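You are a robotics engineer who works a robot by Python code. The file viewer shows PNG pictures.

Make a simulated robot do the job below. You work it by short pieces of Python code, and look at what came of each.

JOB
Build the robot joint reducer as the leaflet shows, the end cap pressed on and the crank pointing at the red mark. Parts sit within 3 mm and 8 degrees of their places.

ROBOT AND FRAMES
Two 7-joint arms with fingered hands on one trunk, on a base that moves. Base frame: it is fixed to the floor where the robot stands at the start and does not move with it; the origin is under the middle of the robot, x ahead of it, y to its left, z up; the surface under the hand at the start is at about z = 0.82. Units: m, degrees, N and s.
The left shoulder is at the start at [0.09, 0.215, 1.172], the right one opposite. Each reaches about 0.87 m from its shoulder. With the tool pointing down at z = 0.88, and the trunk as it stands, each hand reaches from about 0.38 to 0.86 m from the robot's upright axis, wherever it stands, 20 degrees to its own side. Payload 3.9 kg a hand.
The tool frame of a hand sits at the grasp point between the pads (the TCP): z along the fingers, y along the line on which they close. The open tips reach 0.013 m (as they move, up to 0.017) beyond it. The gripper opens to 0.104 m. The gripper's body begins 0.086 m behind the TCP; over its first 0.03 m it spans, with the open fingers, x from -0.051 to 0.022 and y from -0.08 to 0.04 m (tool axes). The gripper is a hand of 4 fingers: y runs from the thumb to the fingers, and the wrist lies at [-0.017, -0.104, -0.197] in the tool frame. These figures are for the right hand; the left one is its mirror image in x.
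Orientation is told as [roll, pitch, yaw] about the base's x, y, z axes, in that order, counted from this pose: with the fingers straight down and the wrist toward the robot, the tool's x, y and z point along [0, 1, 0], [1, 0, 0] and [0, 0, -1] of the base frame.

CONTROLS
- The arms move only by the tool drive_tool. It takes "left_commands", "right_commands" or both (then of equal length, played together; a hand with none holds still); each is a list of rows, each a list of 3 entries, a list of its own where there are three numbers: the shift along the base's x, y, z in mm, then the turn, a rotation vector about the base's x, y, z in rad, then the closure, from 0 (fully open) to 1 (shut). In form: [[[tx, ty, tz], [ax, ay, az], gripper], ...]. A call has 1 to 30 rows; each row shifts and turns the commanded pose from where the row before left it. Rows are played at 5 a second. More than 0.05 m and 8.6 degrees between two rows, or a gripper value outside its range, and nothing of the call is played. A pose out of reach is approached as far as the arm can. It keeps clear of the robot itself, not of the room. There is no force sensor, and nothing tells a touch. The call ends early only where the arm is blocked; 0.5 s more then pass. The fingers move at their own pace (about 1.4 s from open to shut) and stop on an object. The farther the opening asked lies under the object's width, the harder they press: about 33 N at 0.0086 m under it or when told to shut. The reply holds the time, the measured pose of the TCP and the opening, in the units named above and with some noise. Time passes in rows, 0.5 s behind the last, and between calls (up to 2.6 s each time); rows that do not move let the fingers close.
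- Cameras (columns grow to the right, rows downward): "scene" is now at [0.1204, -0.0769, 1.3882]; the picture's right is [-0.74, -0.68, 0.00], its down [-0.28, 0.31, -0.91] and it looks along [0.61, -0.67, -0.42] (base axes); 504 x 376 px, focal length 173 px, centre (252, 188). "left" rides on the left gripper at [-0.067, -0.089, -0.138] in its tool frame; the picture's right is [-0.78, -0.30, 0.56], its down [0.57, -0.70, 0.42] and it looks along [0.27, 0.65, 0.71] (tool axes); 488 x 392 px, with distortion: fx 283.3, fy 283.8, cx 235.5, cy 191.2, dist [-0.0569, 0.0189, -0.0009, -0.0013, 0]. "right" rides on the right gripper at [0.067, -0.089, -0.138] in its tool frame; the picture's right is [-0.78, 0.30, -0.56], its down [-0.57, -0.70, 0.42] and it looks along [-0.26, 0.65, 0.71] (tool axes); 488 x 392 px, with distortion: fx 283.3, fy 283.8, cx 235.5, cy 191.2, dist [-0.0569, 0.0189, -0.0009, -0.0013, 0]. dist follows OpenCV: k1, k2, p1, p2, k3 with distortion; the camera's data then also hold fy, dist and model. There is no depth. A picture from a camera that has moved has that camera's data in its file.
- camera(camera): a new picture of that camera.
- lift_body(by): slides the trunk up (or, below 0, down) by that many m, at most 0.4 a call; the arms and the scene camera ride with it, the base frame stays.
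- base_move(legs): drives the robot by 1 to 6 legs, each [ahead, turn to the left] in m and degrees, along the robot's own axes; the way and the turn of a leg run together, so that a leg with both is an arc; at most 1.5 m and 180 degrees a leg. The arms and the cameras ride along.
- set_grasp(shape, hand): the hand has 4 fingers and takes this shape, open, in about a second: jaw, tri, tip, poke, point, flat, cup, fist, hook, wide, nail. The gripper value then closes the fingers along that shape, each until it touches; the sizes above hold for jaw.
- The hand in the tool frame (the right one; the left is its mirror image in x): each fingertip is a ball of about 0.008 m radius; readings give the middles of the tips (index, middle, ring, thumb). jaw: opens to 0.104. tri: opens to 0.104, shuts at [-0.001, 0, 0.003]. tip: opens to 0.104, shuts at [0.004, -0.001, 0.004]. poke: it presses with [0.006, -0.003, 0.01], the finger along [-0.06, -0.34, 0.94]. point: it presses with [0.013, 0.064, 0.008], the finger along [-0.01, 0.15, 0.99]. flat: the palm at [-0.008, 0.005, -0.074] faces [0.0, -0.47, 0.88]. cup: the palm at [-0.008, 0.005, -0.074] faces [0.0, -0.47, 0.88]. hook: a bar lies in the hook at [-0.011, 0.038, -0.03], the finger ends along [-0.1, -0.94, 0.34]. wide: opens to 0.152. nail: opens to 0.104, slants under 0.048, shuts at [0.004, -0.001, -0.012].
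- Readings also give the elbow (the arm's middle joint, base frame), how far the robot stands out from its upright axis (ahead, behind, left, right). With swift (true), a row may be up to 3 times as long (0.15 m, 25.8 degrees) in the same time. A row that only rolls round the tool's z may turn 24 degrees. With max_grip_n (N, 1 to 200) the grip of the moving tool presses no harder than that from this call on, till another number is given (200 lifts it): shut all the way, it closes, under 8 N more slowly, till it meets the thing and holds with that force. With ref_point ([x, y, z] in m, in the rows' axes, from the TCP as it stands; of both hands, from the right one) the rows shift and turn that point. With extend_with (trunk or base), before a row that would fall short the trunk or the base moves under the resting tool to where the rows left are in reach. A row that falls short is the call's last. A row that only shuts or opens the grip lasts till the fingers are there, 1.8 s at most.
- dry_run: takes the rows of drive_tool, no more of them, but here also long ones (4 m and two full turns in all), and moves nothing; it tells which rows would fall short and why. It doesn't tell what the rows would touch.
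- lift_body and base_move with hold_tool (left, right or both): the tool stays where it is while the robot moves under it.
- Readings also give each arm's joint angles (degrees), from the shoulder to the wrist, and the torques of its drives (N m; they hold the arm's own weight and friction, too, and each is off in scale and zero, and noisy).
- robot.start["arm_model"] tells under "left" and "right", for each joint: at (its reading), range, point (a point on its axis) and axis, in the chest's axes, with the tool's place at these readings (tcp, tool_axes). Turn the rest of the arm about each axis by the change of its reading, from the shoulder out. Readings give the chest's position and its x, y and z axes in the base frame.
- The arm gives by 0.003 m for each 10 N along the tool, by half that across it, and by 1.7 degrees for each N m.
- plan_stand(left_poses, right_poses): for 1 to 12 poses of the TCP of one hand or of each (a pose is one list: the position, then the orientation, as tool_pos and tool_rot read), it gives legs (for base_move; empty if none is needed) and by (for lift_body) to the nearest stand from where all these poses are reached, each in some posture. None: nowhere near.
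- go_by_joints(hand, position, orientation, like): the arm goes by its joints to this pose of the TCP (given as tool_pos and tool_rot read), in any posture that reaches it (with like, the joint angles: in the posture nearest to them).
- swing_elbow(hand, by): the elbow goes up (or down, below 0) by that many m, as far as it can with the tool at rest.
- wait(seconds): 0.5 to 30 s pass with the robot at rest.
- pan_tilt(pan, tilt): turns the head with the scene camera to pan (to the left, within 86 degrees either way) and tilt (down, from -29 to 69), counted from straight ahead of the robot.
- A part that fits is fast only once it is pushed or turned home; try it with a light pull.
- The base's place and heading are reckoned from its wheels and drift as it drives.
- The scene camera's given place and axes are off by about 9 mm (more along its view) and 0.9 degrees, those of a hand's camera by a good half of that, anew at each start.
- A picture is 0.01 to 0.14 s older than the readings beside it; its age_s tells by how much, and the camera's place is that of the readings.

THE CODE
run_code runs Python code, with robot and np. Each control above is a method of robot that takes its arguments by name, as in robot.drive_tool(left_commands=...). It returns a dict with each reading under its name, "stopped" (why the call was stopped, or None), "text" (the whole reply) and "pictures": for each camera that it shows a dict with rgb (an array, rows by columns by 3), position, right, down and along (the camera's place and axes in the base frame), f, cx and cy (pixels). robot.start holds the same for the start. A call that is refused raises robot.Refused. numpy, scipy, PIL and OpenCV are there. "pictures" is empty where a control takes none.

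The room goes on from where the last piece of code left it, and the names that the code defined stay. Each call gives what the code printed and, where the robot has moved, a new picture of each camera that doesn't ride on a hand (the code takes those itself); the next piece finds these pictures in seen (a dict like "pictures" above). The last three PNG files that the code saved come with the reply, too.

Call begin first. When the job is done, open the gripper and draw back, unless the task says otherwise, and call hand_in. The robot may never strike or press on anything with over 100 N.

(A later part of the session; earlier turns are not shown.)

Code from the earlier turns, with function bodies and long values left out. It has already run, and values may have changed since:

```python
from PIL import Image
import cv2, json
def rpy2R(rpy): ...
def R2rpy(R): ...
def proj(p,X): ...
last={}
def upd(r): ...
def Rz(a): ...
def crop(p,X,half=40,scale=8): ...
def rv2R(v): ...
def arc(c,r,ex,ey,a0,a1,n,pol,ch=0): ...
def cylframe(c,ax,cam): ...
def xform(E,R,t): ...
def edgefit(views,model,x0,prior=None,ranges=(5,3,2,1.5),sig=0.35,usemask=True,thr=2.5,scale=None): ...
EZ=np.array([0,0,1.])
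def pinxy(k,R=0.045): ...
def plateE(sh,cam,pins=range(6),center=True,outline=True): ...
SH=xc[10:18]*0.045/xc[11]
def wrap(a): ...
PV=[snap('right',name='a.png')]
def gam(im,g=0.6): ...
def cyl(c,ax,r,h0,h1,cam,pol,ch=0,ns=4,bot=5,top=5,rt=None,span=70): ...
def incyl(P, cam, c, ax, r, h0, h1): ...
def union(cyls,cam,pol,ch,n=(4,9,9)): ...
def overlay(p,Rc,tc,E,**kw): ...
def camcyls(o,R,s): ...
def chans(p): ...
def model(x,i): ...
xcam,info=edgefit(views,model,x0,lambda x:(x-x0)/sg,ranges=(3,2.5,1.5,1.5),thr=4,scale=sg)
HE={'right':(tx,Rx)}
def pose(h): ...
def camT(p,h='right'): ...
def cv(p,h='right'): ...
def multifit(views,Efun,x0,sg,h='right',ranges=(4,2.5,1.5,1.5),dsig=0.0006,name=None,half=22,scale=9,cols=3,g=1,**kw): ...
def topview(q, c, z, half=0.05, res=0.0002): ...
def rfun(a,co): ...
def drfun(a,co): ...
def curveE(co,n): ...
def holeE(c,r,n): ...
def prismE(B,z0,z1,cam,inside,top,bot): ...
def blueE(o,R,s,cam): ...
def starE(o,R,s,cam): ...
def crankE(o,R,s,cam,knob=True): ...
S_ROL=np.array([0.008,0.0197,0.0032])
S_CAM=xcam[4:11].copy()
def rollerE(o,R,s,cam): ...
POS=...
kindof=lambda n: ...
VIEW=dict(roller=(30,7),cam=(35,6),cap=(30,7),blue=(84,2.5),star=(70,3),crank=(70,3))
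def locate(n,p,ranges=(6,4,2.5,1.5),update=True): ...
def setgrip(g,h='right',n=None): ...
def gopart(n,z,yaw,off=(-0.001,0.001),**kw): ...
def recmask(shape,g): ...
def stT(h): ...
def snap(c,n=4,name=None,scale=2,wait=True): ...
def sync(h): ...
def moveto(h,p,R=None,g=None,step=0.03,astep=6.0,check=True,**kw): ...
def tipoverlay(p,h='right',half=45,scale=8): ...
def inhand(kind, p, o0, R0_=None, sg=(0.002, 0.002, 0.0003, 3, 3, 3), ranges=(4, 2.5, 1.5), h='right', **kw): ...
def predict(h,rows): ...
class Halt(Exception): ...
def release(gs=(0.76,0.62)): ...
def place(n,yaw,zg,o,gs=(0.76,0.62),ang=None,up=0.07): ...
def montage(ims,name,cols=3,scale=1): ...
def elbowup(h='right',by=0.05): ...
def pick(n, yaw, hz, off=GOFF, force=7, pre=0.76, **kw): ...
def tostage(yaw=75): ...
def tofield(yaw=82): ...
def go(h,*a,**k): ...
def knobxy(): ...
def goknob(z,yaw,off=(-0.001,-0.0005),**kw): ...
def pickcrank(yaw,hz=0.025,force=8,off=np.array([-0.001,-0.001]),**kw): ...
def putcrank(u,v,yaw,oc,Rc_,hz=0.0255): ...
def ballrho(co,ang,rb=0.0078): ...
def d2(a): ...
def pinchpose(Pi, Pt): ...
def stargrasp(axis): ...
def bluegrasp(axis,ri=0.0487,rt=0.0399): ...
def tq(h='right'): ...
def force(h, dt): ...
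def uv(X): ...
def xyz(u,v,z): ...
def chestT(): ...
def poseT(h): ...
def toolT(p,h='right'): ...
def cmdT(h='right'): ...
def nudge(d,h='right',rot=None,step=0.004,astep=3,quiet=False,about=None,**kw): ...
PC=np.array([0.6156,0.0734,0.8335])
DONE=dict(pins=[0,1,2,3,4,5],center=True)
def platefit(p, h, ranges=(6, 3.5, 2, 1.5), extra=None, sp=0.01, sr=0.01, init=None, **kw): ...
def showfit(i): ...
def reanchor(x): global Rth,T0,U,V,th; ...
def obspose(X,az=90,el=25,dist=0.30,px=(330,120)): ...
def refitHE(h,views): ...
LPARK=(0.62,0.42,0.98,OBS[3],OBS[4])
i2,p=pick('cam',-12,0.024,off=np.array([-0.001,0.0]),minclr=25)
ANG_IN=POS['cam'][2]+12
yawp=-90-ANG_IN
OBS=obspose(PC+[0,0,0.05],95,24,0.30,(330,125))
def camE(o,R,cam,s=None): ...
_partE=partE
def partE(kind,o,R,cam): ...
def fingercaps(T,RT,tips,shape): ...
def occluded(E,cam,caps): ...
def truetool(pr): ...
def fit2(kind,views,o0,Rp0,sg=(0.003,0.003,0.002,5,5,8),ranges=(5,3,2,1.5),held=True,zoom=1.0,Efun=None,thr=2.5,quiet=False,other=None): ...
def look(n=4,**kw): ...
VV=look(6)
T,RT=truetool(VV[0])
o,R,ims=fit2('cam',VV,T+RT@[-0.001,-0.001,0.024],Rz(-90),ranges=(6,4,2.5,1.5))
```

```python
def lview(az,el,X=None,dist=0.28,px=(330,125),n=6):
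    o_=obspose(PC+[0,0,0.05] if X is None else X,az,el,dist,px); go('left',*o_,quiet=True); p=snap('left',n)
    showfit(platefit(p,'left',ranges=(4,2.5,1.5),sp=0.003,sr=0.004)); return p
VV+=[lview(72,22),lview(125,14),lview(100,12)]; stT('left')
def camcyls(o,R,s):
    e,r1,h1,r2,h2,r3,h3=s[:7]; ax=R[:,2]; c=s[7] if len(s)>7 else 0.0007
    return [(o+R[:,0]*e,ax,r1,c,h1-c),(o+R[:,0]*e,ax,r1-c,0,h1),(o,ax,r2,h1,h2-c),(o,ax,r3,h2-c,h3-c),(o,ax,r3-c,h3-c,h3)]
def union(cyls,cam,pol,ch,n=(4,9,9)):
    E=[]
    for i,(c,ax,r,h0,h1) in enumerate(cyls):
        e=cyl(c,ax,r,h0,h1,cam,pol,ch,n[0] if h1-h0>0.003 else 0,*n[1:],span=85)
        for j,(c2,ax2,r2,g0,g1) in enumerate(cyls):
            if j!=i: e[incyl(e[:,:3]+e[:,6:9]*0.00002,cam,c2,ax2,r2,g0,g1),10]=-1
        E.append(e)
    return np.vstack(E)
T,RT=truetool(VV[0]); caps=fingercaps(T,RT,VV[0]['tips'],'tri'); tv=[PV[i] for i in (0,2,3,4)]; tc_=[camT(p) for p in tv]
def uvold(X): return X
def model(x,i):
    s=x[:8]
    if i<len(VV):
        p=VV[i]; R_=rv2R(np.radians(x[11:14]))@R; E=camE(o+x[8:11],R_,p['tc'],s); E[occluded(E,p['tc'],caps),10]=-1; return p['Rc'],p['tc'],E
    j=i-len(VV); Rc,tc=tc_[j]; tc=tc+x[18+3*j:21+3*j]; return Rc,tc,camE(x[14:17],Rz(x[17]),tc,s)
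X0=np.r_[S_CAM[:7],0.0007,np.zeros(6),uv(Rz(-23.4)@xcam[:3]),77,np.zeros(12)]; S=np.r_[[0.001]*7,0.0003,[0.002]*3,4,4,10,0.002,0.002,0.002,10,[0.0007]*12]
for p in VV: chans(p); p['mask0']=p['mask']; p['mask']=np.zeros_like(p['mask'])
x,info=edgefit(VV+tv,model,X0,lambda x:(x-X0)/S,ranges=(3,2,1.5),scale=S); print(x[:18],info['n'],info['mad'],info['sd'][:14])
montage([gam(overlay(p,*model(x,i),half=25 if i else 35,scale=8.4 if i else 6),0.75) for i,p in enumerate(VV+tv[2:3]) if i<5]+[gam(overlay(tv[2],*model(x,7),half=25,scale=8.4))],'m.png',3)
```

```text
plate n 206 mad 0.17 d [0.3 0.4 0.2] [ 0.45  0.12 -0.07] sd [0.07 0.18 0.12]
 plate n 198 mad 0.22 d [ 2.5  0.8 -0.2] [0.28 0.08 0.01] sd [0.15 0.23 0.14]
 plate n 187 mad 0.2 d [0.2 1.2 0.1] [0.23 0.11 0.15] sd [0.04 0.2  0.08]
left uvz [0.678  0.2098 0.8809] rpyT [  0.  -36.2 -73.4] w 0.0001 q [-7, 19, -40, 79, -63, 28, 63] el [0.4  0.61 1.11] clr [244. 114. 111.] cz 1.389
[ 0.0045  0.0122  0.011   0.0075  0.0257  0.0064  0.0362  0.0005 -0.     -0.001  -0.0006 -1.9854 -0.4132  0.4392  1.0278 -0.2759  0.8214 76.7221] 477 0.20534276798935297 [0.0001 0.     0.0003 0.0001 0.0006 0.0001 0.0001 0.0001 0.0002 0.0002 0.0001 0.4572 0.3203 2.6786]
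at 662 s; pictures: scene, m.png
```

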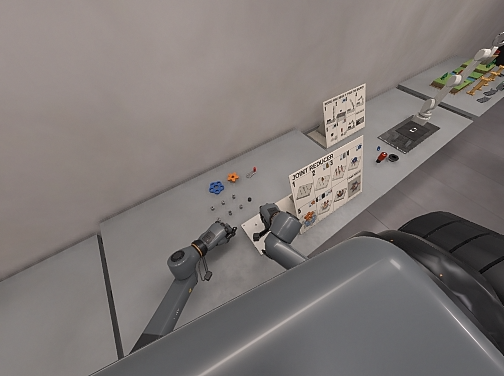

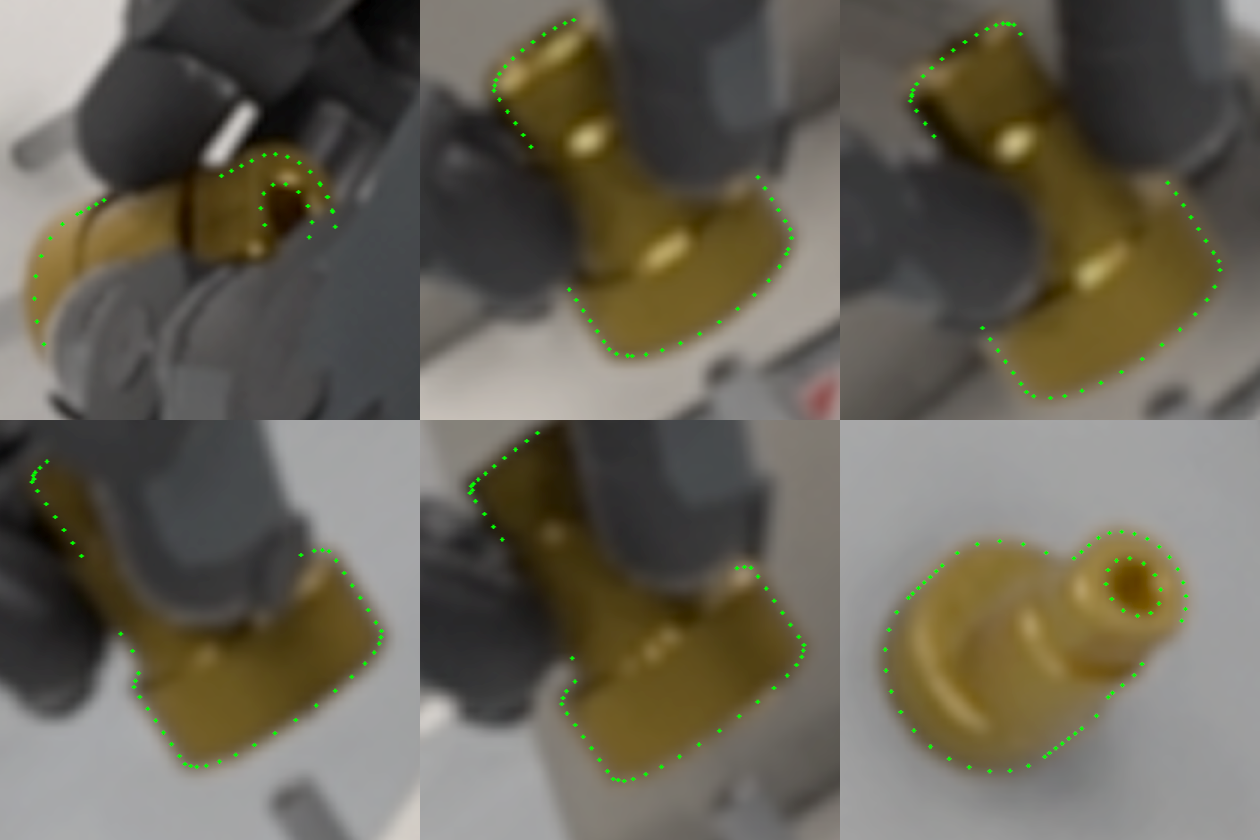

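```python
S_CAM=np.array([0.0044,0.0123,0.011,0.0075,0.0255,0.0065,0.036,0.0006])
def dilate(E,cam,b):
    d=E[:,:3]-cam; d/=np.linalg.norm(d,axis=1)[:,None]; n=np.cross(d,E[:,3:6]); n/=np.linalg.norm(n,axis=1)[:,None]+1e-12
    n*=np.sign((n*E[:,6:9]).sum(1))[:,None]; E[:,:3]+=b*n; return E
PIV=dict(cam=0.018,roller=0.01,cap=0.006,blue=0.005,star=0.013,crank=0.004)
def fit2(kind,views,o0,Rp0,sg=(0.003,0.003,0.002,5,5,8),ranges=(5,3,2,1.5),held=True,zoom=1.0,Efun=None,thr=2.5,quiet=False,other=None):
    pr=views[0]; caps=None
    if held: T,RT=truetool(pr); caps=fingercaps(T,RT,pr['tips'],last['right_shape'])
    piv=np.array([0,0,PIV[kind]]); c0=o0+Rp0@piv
    def get(x): R=rv2R(np.radians(x[3:6]))@Rp0; return c0+x[:3]-R@piv,R
    def model(x,i):
        p=views[i]; o,R=get(x); k=6+4*i; tc=p['tc']+p['Rc']@x[k:k+3]; E=dilate((Efun or partE)(kind,o,R,tc),tc,x[k+3])
        if caps is not None: E[occluded(E,tc,caps),10]=-1
        if other is not None: E[other(E,tc),10]=-1
        return p['Rc'],tc,E
    S=np.r_[sg,np.concatenate([[0.0002,0.0002,0.0005,0.0002] if p['cam']=='right' else [0.00035,0.00035,0.002,0.0003] for p in views])]
    x,info=edgefit(views,model,np.zeros(len(S)),lambda x:x/S,ranges=ranges,scale=S,usemask=False,thr=thr)
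    o,R=get(x); hf,sc=VIEW[kind]
    ims=[gam(overlay(p,*model(x,i),X=o+R@piv,half=hf/zoom*(1 if p['cam']=='right' else 0.7),scale=sc*zoom*1.4/(1 if p['cam']=='right' else 0.7)),0.75) for i,p in enumerate(views)]
    if not quiet: print(' ',kind,'rel plate mm',((o-PC)*1000).round(2),'tilt',np.degrees(R[:2,2]).round(1),'ang',round(np.degrees(np.arctan2(R[1,0],R[0,0])),1),'n',[int(m[2].sum()) for m in info['M']],'mad',round(info['mad'],2),'sd',(info['sd'][:6]*[1000,1000,1000,1,1,1]).round(2),'nuis',(x[6:]*1000).round(1))
    return o,R,ims
VV[0]=snap('right',6); showfit(platefit(VV[0],'right',ranges=(4,2.5,1.5),sp=0.002,sr=0.003))
o,R,ims=fit2('cam',VV,o,R); o1,R1,_=fit2('cam',[VV[0],VV[4]],o,R); fit2('cam',[VV[0],VV[2]],o,R)
def align(o,R,target,ang=None,gain=1.0,tilt=True,step=0.003):
    # move the hand so that the part (origin o, axes R) comes to target, upright
    ax=np.cross(R[:,2],EZ); rv=ax/max(np.linalg.norm(ax),1e-9)*np.degrees(np.arcsin(np.linalg.norm(ax)))*(1 if tilt else 0)
    if ang is not None: rv=rv+EZ*wrap(ang-np.degrees(np.arctan2(R[1,0],R[0,0])))
    d=(np.array(target)-o)*gain; nudge(d,rot=rv*gain,about=o,step=step,astep=2,quiet=True)
    print('  moved',(d*1000).round(2),'rot',(rv*gain).round(1),'tool rpy',R2rpy(cmdT()[1]).round(1))
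    return o+d,rv2R(np.radians(rv*gain))@R
o,R=align(o,R,PC+[0,0,0.0505])
go('left',*obspose(PC+[0,0,0.045],85,18,0.28),quiet=True)
VV=look(6); o,R,ims=fit2('cam',VV,o,R); montage(ims,'m.png')
```

```text
plate n 142 mad 0.12 d [-1.2 -0.3 -0.7] [-0.15  0.13  0.05] sd [0.06 0.06 0.16]
  cam rel plate mm [-1.98 -0.52 54.98] tilt [-0.9 -1.3] ang -91.2 n [33, 45, 44, 51, 52] mad 0.2 sd [0.28 0.33 0.24 0.44 0.32 2.42] nuis [-0.   0.   0.3  0.4  0.1 -0.1 -0.4 -0.2  0.2  0.1 -0.3  0.2 -0.1 -0.2  0.8 -0.2 -0.2 -0.1  0.2 -0.1]
  cam rel plate mm [-1.94 -0.21 55.07] tilt [ 0.2 -3.5] ang -87.4 n [36, 52] mad 0.27 sd [0.35 0.44 0.41 0.5  0.45 2.95] nuis [-0.   0.1  0.1 -0.  -0.3 -0.1  1.2 -0. ]
  cam rel plate mm [-1.55  0.39 55.6 ] tilt [-0.5 -3.5] ang -93.5 n [39, 49] mad 0.32 sd [0.38 0.46 0.47 0.41 0.56 4.9 ] nuis [-0.  -0.   0.2 -0.2  0.  -0.1 -0.1  0.1]
  moved [ 1.98  0.52 -4.48] rot [-1.3  0.9  0. ] tool rpy [ -1.5   0.4 -20. ]
 plate n 139 mad 0.12 d [-0.5 -0.3 -0.4] [-0.1   0.06 -0.04] sd [0.05 0.06 0.15]
 plate n 195 mad 0.15 d [-0.9  1.1  0.6] [0.39 0.09 0.03] sd [0.04 0.18 0.09]
  cam rel plate mm [ 1.59 -1.22 50.88] tilt [ 0.1 -0.7] ang -79.7 n [32, 50] mad 0.23 sd [0.39 0.51 0.48 0.53 0.7  4.32] nuis [-0.1  0.1  0.  -0.1 -0.3 -0.2  3.4  0. ]
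at 665 s; pictures: scene, m.png
```

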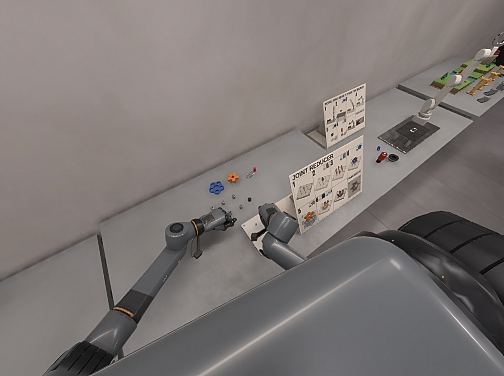

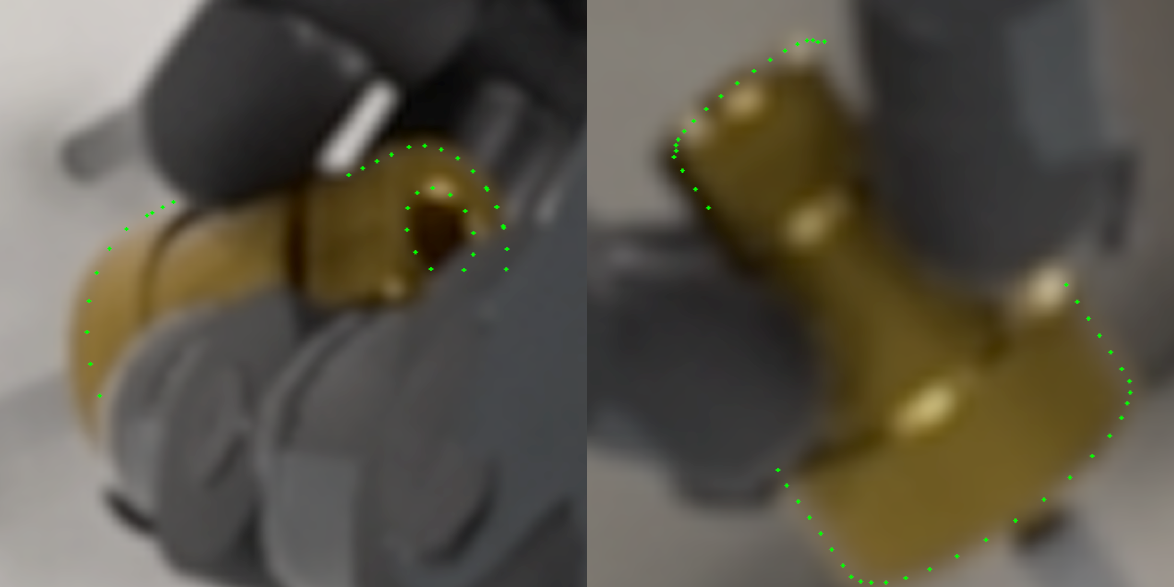

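```python
def withcam(p):
    q=dict(p); q['position']=p['tc']; q['right'],q['down'],q['along']=p['Rc'].T; return q
def gridcrop(p,c,half=30,scale=14,g=0.6):
    c=np.round(c).astype(int); A=np.array([[scale,0,(half-c[0])*scale],[0,scale,(half-c[1])*scale]],float)
    im=gam(cv2.warpAffine(p['rgb'],A,(2*half*scale,2*half*scale),flags=cv2.INTER_CUBIC),g)
    for k in range(-half,half+1):
        if (c[0]+k)%10==0: cv2.line(im,((half+k)*scale,0),((half+k)*scale,10),(255,0,0)); cv2.putText(im,str(c[0]+k),((half+k)*scale+2,22),0,0.5,(255,0,0))
        if (c[1]+k)%10==0: cv2.line(im,(0,(half+k)*scale),(10,(half+k)*scale),(255,0,0)); cv2.putText(im,str(c[1]+k),(12,(half+k)*scale+5),0,0.5,(255,0,0))
    return im
q=withcam(VV[0]); c=proj(q,o+[0,0,0.02])[0]; print(c)
montage([gridcrop(VV[0],c),topview(q,o,o[2]+0.0255,half=0.021,res=0.00005).copy()],'m.png')
im=np.array(Image.open('m.png')); im[:,840:]=gam(im[:,840:],0.55); Image.fromarray(im).save('m.png')
```

```text
[247.1839 253.8062]
at 665 s; pictures: m.png
```

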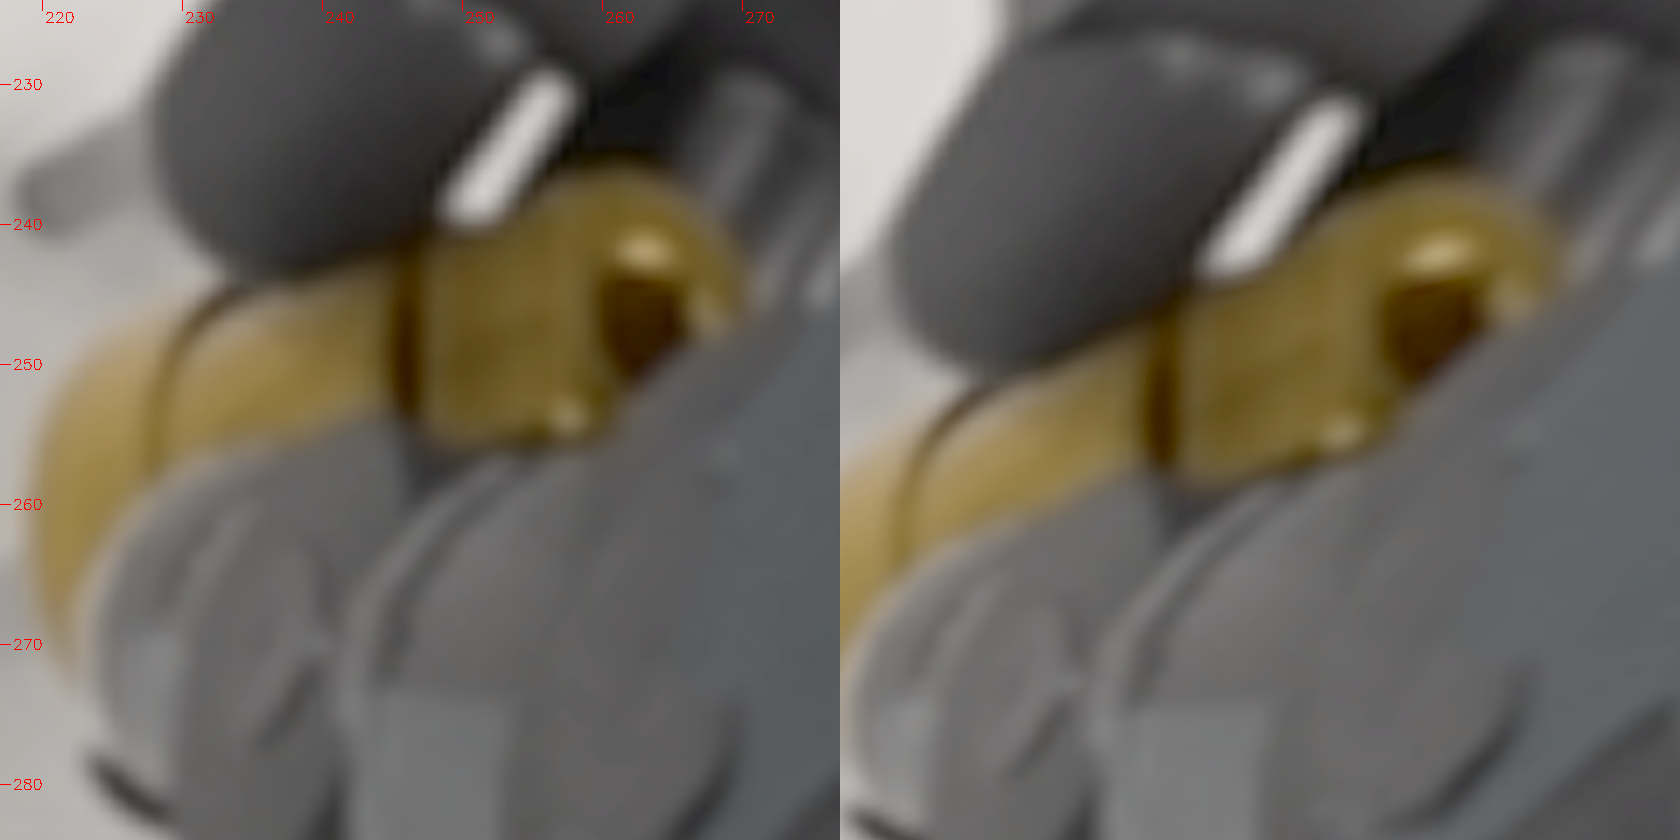

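```python
Rs=rv2R(np.radians([2,0,0]))@Rz(-93)
for st_ in ([0,0.0005,0],[0.001,0,0],[-0.0005,0.001,0]):
    o2,R2,ims=fit2('cam',[VV[0],VV[0],VV[1]],PC+[0,0,0.0508]+st_,Rs,sg=(0.003,0.003,0.002,4,4,1.5),ranges=(4,3,2))
montage(ims[1:],'m.png')
```

```text
cam rel plate mm [ 0.93  0.52 51.39] tilt [ 1.  -3.2] ang -92.9 n [36, 36, 48] mad 0.26 sd [0.28 0.41 0.46 0.36 0.34 1.46] nuis [-0.  -0.   0.1  0.  -0.  -0.   0.1  0.  -0.  -0.2 -0.2  0.2]
  cam rel plate mm [ 0.97  0.49 51.37] tilt [ 1.  -3.2] ang -92.9 n [36, 36, 49] mad 0.26 sd [0.28 0.41 0.46 0.36 0.34 1.46] nuis [-0.  -0.   0.1  0.  -0.  -0.   0.1  0.  -0.  -0.2 -0.1  0.2]
  cam rel plate mm [ 0.94  0.52 51.4 ] tilt [ 1.  -3.2] ang -92.9 n [36, 36, 49] mad 0.26 sd [0.28 0.41 0.46 0.36 0.34 1.46] nuis [-0.  -0.   0.1  0.  -0.  -0.   0.1  0.  -0.  -0.2 -0.2  0.2]
at 665 s; pictures: m.png
```

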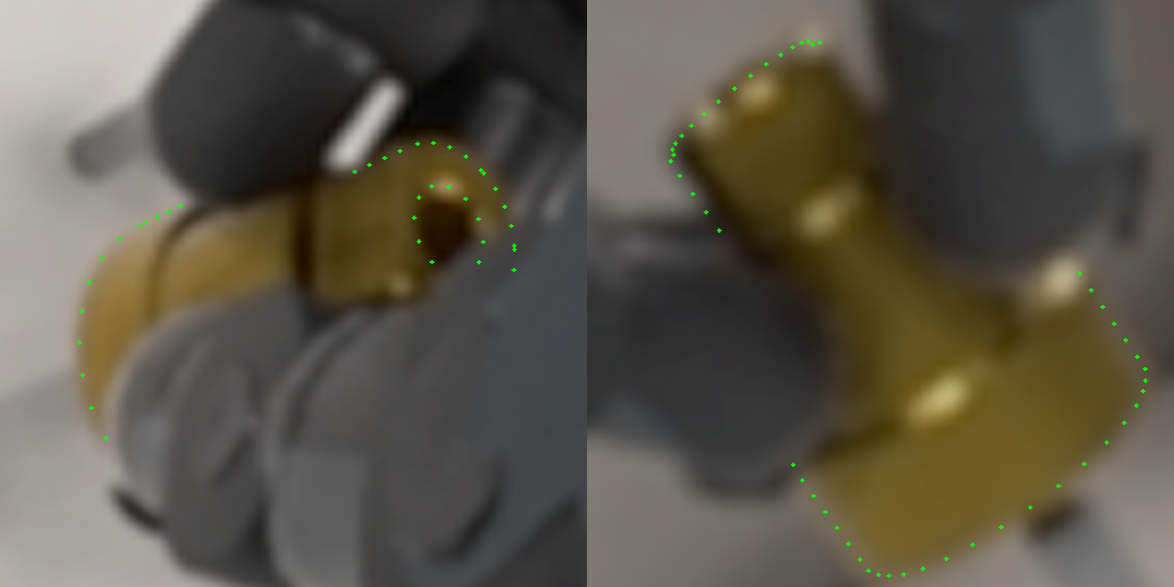

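```python
o=PC+np.array([0.00095,0.0002,0.0513]); R=rv2R(np.radians([2.3,0.9,0]))@Rz(-93)
o,R=align(o,R,PC+[0,0,0.050],ang=-90)
def handshift(pa,pb,c=(248,252),half=22):
    # image shift of the held part between two right pictures (px)
    def f(p): 
        g=p['rgb'].astype(np.float32); g=g[...,0]-g[...,2] if handshift.col else g.mean(2)
        return cv2.GaussianBlur(g,(0,0),0.8)[c[1]-half:c[1]+half,c[0]-half-8:c[0]+half+8].copy()
    W=np.eye(2,3,dtype=np.float32)
    try: cc,W=cv2.findTransformECC(f(pa),f(pb),W,cv2.MOTION_TRANSLATION); return W[:,2].round(2),round(cc,3)
    except cv2.error: return None
handshift.col=True
def handpos(p):
    platefit(p,'right',ranges=(4,2.5,1.5),sp=0.002,sr=0.003); T,RT=truetool(p); return ((T-PC)*1000).round(1)
ref=snap('right'); print(handpos(ref),(cmdT()[0]-PC)*1000); ims=[]; t0=tq()
for i in range(3):
    nudge([0,0,-0.0035],step=0.001,quiet=True); p=snap('right'); print(handpos(p),((cmdT()[0]-PC)*1000).round(1),handshift(ref,p),force('right',tq()-t0).round(1),last['right_gripper_width'])
    l=snap('left',wait=False); ims.append(gam(crop(cv(l,'left'),PC+[0,0,0.05],45,5)[0],0.7))
montage(ims,'m.png')
```

```text
moved [-0.95 -0.2  -1.3 ] rot [-2.3 -0.9  3. ] tool rpy [ -3.4  -1.1 -16.9]
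[ 1.4  3.6 76.5] [ 0.7094  3.1622 76.648 ]
[ 2.1  4.3 73.5] [ 0.7  3.2 73.1] (array([ 0.27, -0.06], dtype=float32), 0.997) [-0.7  0.   0.3] 0.0092
[ 1.5  3.5 69.5] [ 0.7  3.2 69.6] (array([-0.02,  0.06], dtype=float32), 0.999) [-1.2 -0.  -0.3] 0.0092
[ 1.6  3.5 65.5] [ 0.7  3.2 66.1] (array([0.04, 0.04], dtype=float32), 0.998) [ 0.3 -0.2 -1.3] 0.0092
at 671 s; pictures: scene, m.png
```

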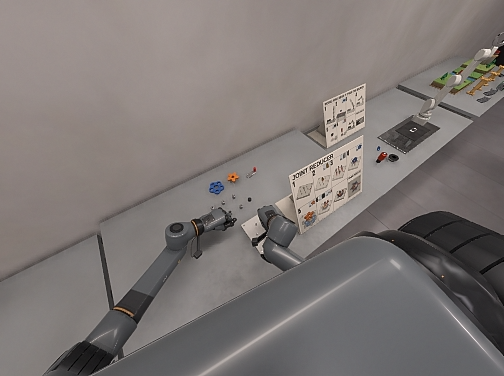

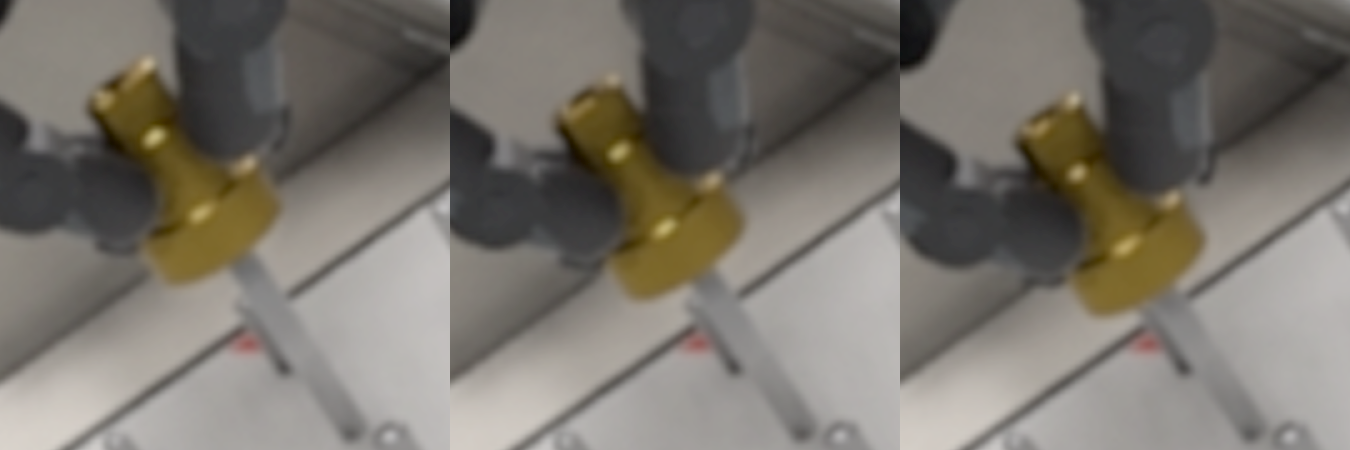

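```python
DONE['center']=False
def descend(total,stepmm,ref,lim=1.5,X=None,c=(248,252),half=22,rowstep=0.0015):
    ims=[]; n=int(np.ceil(total/stepmm-1e-6)); t0=tq()
    for i in range(n):
        nudge([0,0,-total/n/1000],step=rowstep,quiet=True); p=snap('right'); s=handshift(ref,p,c,half)
        print(handpos(p),((cmdT()[0]-PC)*1000).round(1),s,force('right',tq()-t0).round(1),last['right_gripper_width'])
        l=snap('left',wait=False); ims.append(gam(crop(cv(l,'left'),PC+[0,0,0.025] if X is None else X,50,4)[0],0.7))
        if s is None or np.linalg.norm(s[0])>lim: print('SLIP, stop'); break
    return ims,p
ims,p=descend(38.5,6.5,ref)
montage(ims+[gam(crop(cv(p),toolT(p)[0],50,4)[0],0.7)],'m.png',4)
```

```text
[ 1.5  3.4 59.6] [ 0.7  3.2 59.7] (array([-0.05,  0.08], dtype=float32), 0.998) [-2.   0.9  2.2] 0.0092
[ 1.6  3.4 53.3] [ 0.7  3.2 53.3] (array([-0.07,  0.21], dtype=float32), 0.997) [-1.6 -0.6  1.6] 0.0091
[ 1.7  3.4 47.4] [ 0.7  3.2 46.9] (array([-0.01,  0.21], dtype=float32), 0.997) [-0.2 -0.3  0.9] 0.0091
[ 1.7  3.4 40.2] [ 0.7  3.2 40.5] (array([0.04, 0.22], dtype=float32), 0.995) [-2.2 -0.6  2.8] 0.0091
[ 1.7  3.3 33.4] [ 0.7  3.2 34.1] (array([-0.13,  0.01], dtype=float32), 0.965) [-1.  -0.4  1.7] 0.0091
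[ 2.   3.6 27.8] [ 0.7  3.2 27.6] (array([0.27, 0.13], dtype=float32), 0.946) [-1.6 -2.3  2.7] 0.0091
at 682 s; pictures: scene, m.png
```

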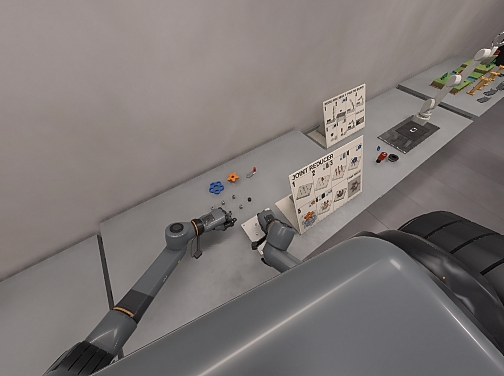

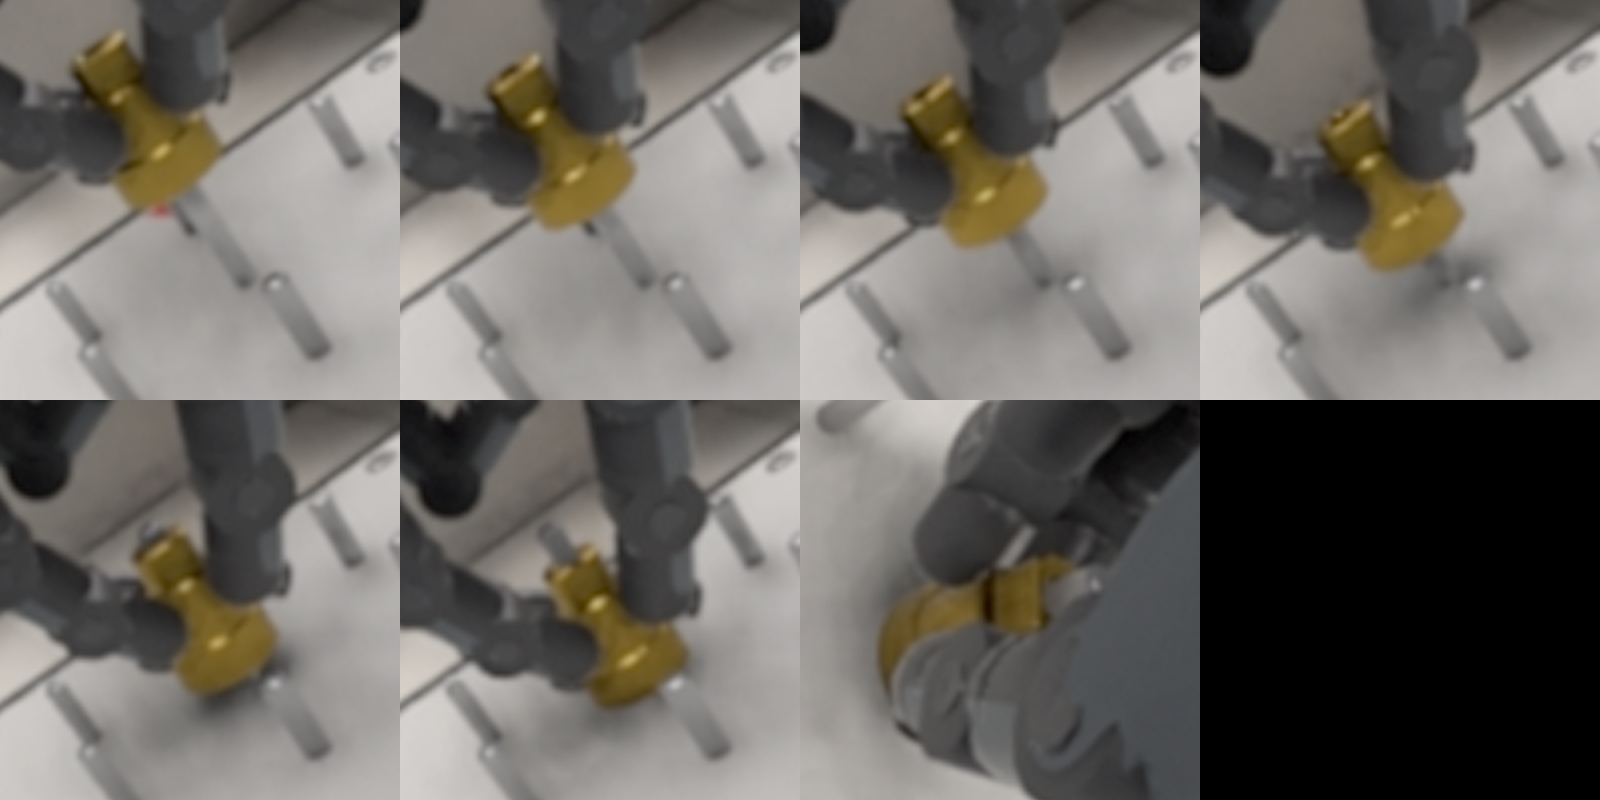

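```python
nudge([0,0,-0.002],step=0.001); upd(robot.wait(seconds=0.5)); p=snap('right'); print(handpos(p),handshift(ref,p))
release((0.78,0.66)); nudge([0,0,0.02],step=0.005,quiet=True)
VV=look(6)
o,R,ims=fit2('cam',VV,PC.copy(),Rz(-90),sg=(0.0002,0.0002,0.002,0.3,0.3,10),ranges=(3,2,1.5))
q=withcam(VV[0]); ims.append(gam(topview(q,PC,PC[2]+0.0255,half=0.0147,res=0.00005),0.55))
nudge([0,0,0.03],step=0.01,quiet=True); setgrip(0.62)
montage(ims,'m.png')
```

```text
cmd [0.6163 0.0766 0.8591] meas-cmd [ 1.  -0.3  1.1]
[ 2.   3.4 27. ] (array([ 0.91, -0.28], dtype=float32), 0.938)
 plate n 116 mad 0.16 d [-0.8  1.  -0.7] [0.01 0.16 0.04] sd [0.06 0.06 0.13]
 plate n 154 mad 0.17 d [-1.   0.9  0.7] [ 0.4   0.01 -0.  ] sd [0.05 0.19 0.09]
  cam rel plate mm [ 0.06 -0.02  1.42] tilt [-0.   0.2] ang -86.9 n [47, 68] mad 0.19 sd [0.16 0.18 0.3  0.23 0.26 1.71] nuis [ 0.   0.1  0.   0.4 -0.1 -0.  -0.1 -0.1]
at 690 s; pictures: scene, m.png
```

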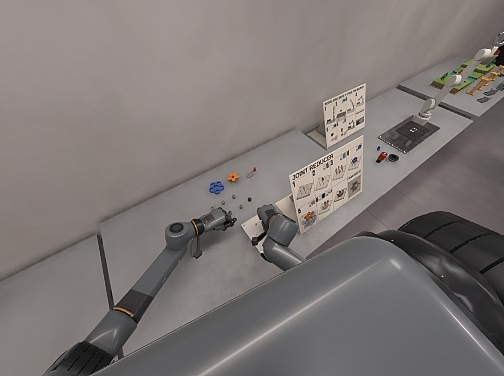

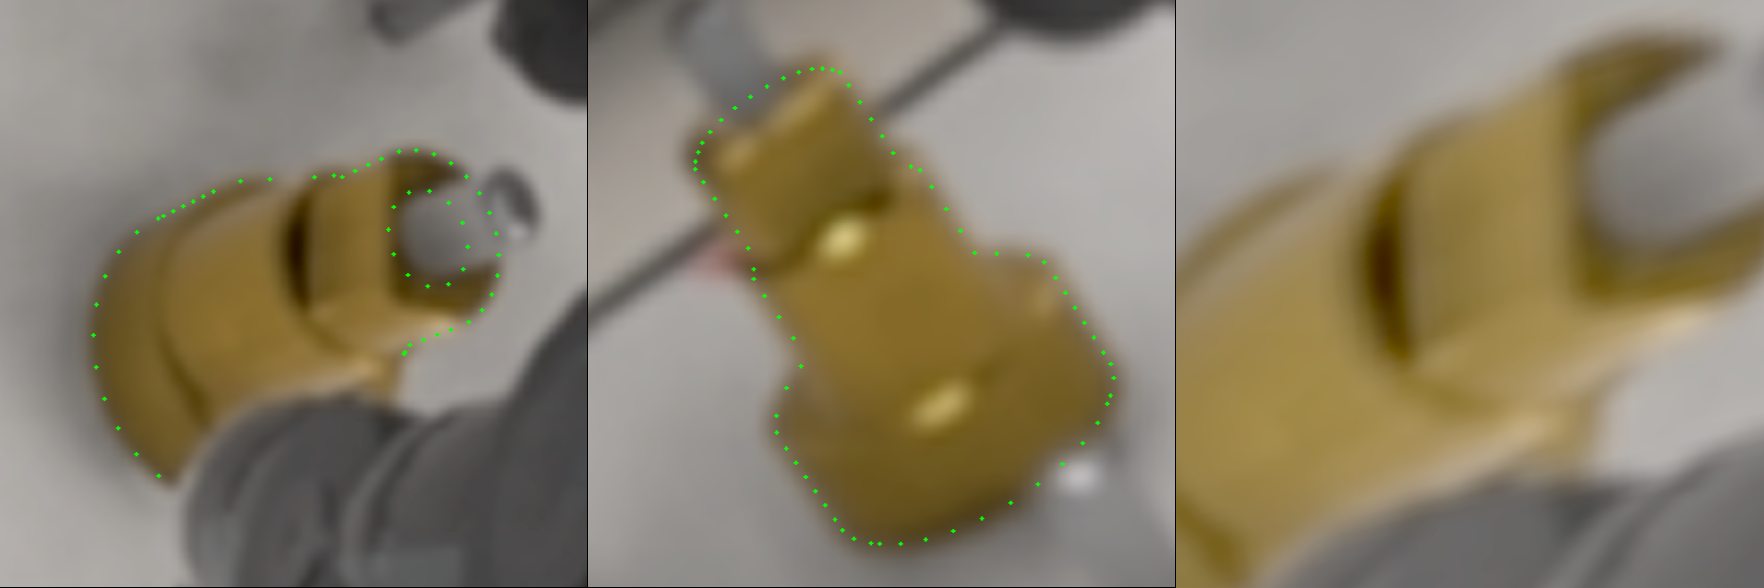

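```python
def camocc(E,cam):
    m=np.zeros(len(E),bool); Lp=np.linalg.norm(E[:,:3]-cam,axis=1)
    cy=[(PC+[0,-0.0044,0],0.0133,0,0.013),(PC,0.0085,0,0.038),(PC,0.004,0,0.048)]+[(PC+pinxy(k),0.009,0,0.022) for k in range(6) if k not in DONE['pins']]
    for c,r,h0,h1 in cy:
        m|=incyl(E[:,:3],cam,c,EZ,r,h0,h1)&(np.linalg.norm((c-cam)[:2])<np.linalg.norm((E[:,:3]-cam)[:,:2],axis=1)+r)
    return m
_plateE=plateE
def platefit(p,h,ranges=(6,3.5,2,1.5),extra=None,sp=0.01,sr=0.01,init=None,**kw):
    Rc0,tc0=camT(p,h) if init is None else init; k=dict(DONE); k.update(kw)
    E=xform(plateE(SH,tc0-PC,**k),np.eye(3),PC)
    if not DONE['center']: E[camocc(E,tc0),10]=-1
    if extra is not None: E=np.vstack([E,extra(tc0)])
    def model(x,i): return rv2R(x[3:])@Rc0,rv2R(x[3:])@(tc0-PC)+PC+x[:3],E
    S=np.r_[[sp]*3,[sr]*3]
    x,info=edgefit([p],model,np.zeros(6),lambda x:x/S,ranges=ranges,scale=S)
    p['Rc'],p['tc'],p['E']=model(x,0); info['x']=x
    return info
def rollerE2(kind,o,R,cam):
    r,h,rh=S_ROL; ax=R[:,2]; ex,ey=cylframe(o,ax,cam); el=(cam-o)@ax/np.linalg.norm(cam-o)
    E=[cyl(o,ax,r,0.0005,h-0.0005,cam,0,0,ns=8,bot=0,top=0),arc(o+ax*0.0002,r-0.0002,ex,ey,-80,80,15,0),arc(o+ax*(h-0.0002),r-0.0002,ex,ey,100,260,15,0)]
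    if el>0.62: E.append(arc(o+ax*h,rh,ex,ey,0,337.5,16,-1))
    return np.vstack(E)
HZ=0.017
def lpark(): go('left',*LPARK,quiet=True)
def fetch_roller(n,k,psi,az,el=30,pyaw=-5):
    lpark(); p_,R_=cmdT(); go('right',p_[0],p_[1],max(p_[2],0.925),R2rpy(R_)[2],quiet=True)
    go('right',0.70,max(POS[n][1],0.10),0.93,pyaw,quiet=True)
    i2,p=pick(n,pyaw,HZ,quiet=False) if False else pick(n,pyaw,HZ)
    P=PC+pinxy(k); go('right',0.70,0.12,0.93,psi/2,quiet=True); off=rpy2R([0,0,psi])@np.array([-0.001,-0.0005,0])
    go('right',P[0]-off[0],P[1]-off[1],0.925,psi,quiet=True); go('right',P[0]-off[0],P[1]-off[1],PC[2]+0.026+HZ,psi,step=0.012)
    go('left',*obspose(P+[0,0,0.03],az,el,0.29),quiet=True)
    VV=look(6); T,RT=truetool(VV[0])
    o,R,ims=fit2('roller',VV,T+RT@[-0.001,-0.0005,HZ+0.0005],np.eye(3),sg=(0.002,0.002,0.0015,5,5,0.1),ranges=(4,3,2,1.5),Efun=rollerE2,other=camocc)
    print('rel pin',((o-P)*1000).round(2),'in tool',(RT.T@(o-T)*1000).round(1))
    return o,R,VV,ims
o,R,VV,ims=fetch_roller('r6',4,22,120)
montage(ims+[VV[0]['rgb'],VV[1]['rgb']],'m.png',2)
```

```text
right uvz [0.7751 0.1017 0.9071] rpyT [ 0.   0.1 -4.7] w 0.0385 q [-2, 16, -30, 101, -5, -59, 32] el [0.33 0.03 1.11] clr [100. 108. 213.] cz 1.388
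r6 at [0.7761 0.1016 0.    ] moved [1.5 2.  0. ] n 53 mad 0.34 in tool [-0.4  1.5 85.6]
right uvz [0.775  0.1031 0.8374] rpyT [ 0.   0.1 -4.8] w 0.0385 q [-1, 14, -32, 87, -8, -47, 35] el [0.33 0.04 1.1 ] clr [ 97. 100. 167.] cz 1.389
r6 at [0.7759 0.1024 0.    ] moved [-0.2  0.8  0. ] n 42 mad 0.29 in tool [-1.   0.6 16.1]
held width 0.0063
right uvz [0.5771 0.0955 0.8776] rpyT [ 0.2 -0.1 22. ] w 0.0064 q [-30, 41, -33, 123, 9, -38, 10] el [ 0.17 -0.05  1.19] clr [ 93. 125. 207.] cz 1.389
 plate n 109 mad 0.18 d [ 0.2  0.8 -1.3] [ 0.07  0.38 -0.07] sd [0.09 0.05 0.13]
 plate n 113 mad 0.17 d [ 0.8 -1.1 -1.3] [-0.01  0.08  0.01] sd [0.22 0.33 0.25]
  roller rel plate mm [-36.88  20.36  25.72] tilt [-2.2  1.9] ang 0.0 n [26, 23] mad 0.22 sd [0.53 0.31 0.57 0.61 1.19 0.1 ] nuis [-0.1 -0.   0.2  0.4 -0.1 -0.2  0.   0.3]
rel pin [ 2.09 -2.14 25.72] in tool [-2.1 -0.3 17.6]
at 711 s; pictures: scene, m.png
```

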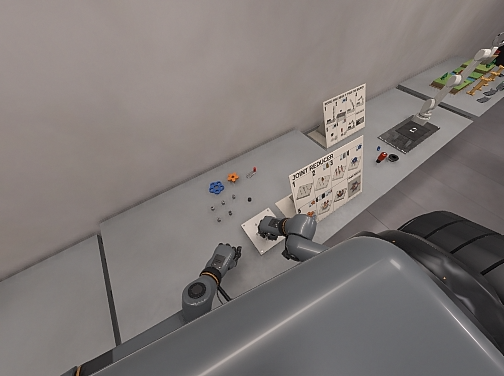

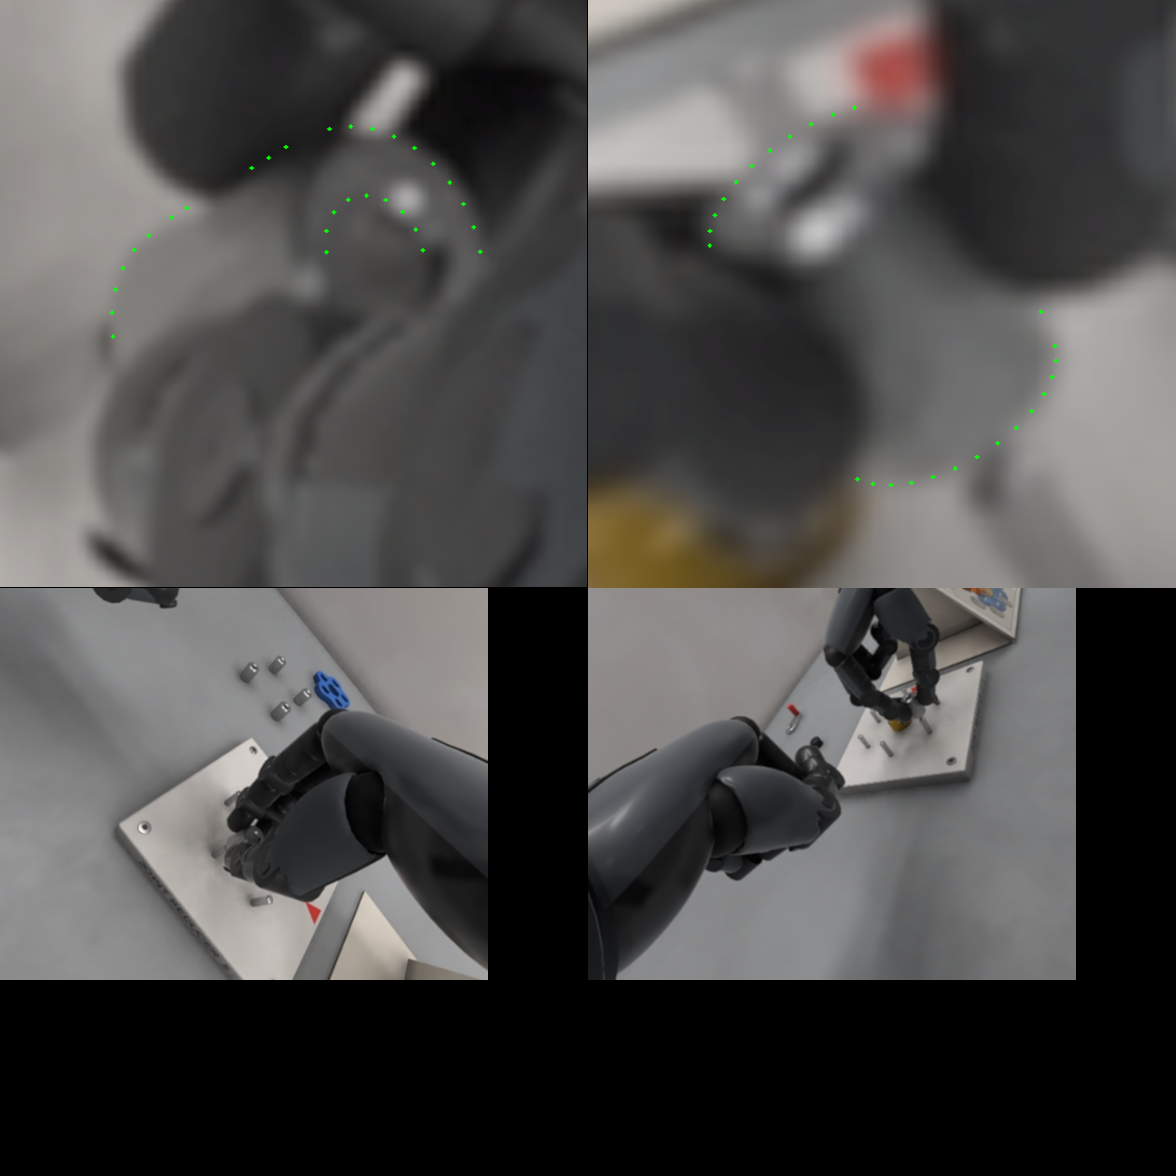

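```python
def measure_roller(k,o,R,n=8):
    P=PC+pinxy(k); VV=look(n)
    o,R,ims=fit2('roller',VV,o,R,sg=(0.0015,0.0015,0.001,3,3,0.1),ranges=(3,2,1.5),Efun=rollerE2,other=camocc)
    T,RT=truetool(VV[0]); print('rel pin',((o-P)*1000).round(2),'in tool',(RT.T@(o-T)*1000).round(1))
    return o,R,VV,ims
k=4; P=PC+pinxy(k)
o,R=align(o,R,P+[0,0,0.0245])
go('left',*obspose(P+[0,0,0.025],112,16,0.27),quiet=True)
o,R,VV,ims=measure_roller(k,o,R); montage(ims,'m.png')
```

```text
moved [-2.09  2.14 -1.22] rot [ 1.9  2.2 -0. ] tool rpy [ 2.6  1.3 22. ]
 plate n 101 mad 0.17 d [ 2.  -0.3 -0.9] [-0.05  0.3  -0.03] sd [0.09 0.05 0.12]
 plate n 109 mad 0.31 d [ 1.7 -2.  -0.9] [0.04 0.07 0.1 ] sd [0.2  0.37 0.2 ]
  roller rel plate mm [-39.5   22.16  23.59] tilt [1.  0.4] ang -0.0 n [25, 22] mad 0.19 sd [0.39 0.28 0.39 0.61 1.1  0.1 ] nuis [-0.1  0.   0.1  0.4 -0.3 -0.2  0.8 -0.2]
rel pin [-0.52 -0.34 23.59] in tool [-2.5  0.  18.5]
at 714 s; pictures: scene, m.png
```

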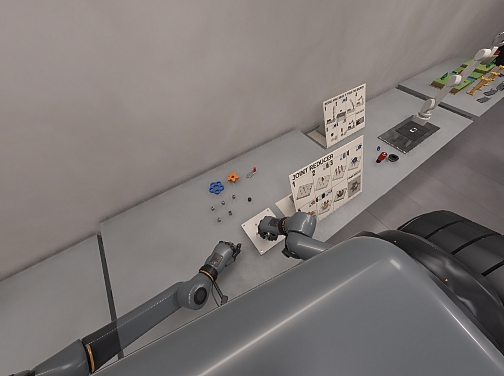

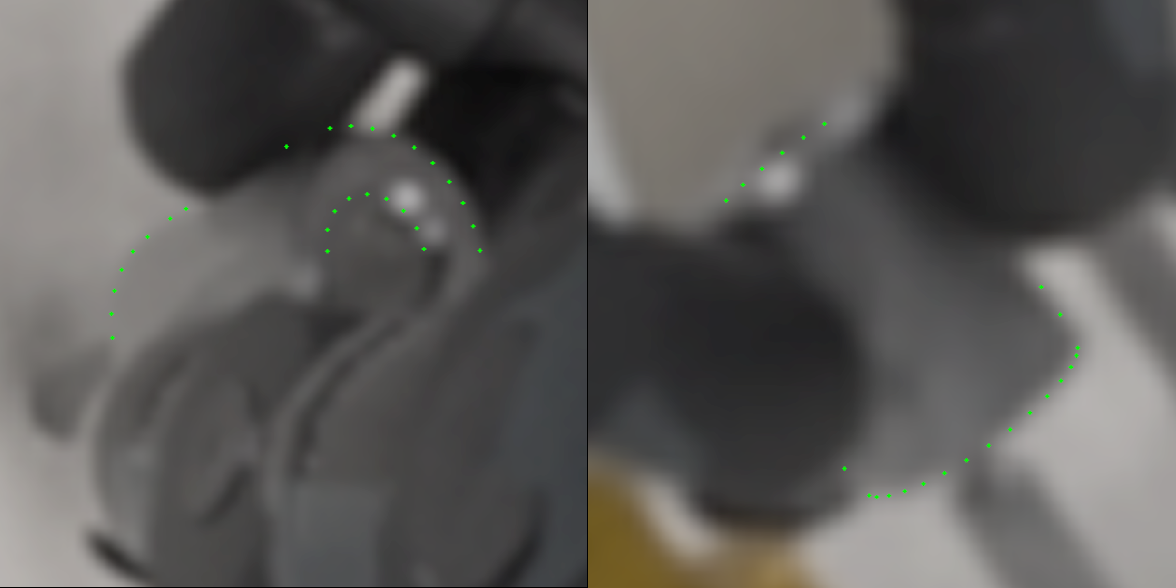

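```python
o,R=align(o,R,P+[0,0,0.0232],gain=0.7,tilt=False)
handshift.col=False
DONE['pins']=[j for j in DONE['pins']]
def camocc(E,cam,skip=None):
    m=np.zeros(len(E),bool)
    cy=[(PC+[0,-0.0044,0],0.0133,0,0.013),(PC,0.0085,0,0.038),(PC,0.004,0,0.048)]+[(PC+pinxy(k),0.009,0,0.022) for k in range(6) if k not in DONE['pins'] and k!=skip]
    for c,r,h0,h1 in cy:
        m|=incyl(E[:,:3],cam,c,EZ,r,h0,h1)&(np.linalg.norm((c-cam)[:2])<np.linalg.norm((E[:,:3]-cam)[:,:2],axis=1)+r)
    return m
ref=snap('right'); print(handpos(ref))
ims,p=descend(8,4,ref,X=P+[0,0,0.02],c=(252,246),half=8,rowstep=0.001)
montage(ims+[gam(crop(cv(q),toolT(q)[0],33,6)[0],0.7) for q in (ref,p)],'m.png',4)
```

```text
moved [ 0.37  0.24 -0.27] rot [ 0. -0.  0.] tool rpy [ 2.6  1.3 22. ]
[-39.   24.8  42. ]
[-38.2  25.2  38.1] [-39.8  25.   37.9] (array([-0.08, -0.02], dtype=float32), 0.993) [-0.2 -0.6  1.6] 0.0063
[-38.2  24.7  33.8] [-39.8  25.   33.9] (array([-0.14, -0.01], dtype=float32), 0.989) [ 0.9 -0.1  0.1] 0.0063
at 719 s; pictures: scene, m.png
```

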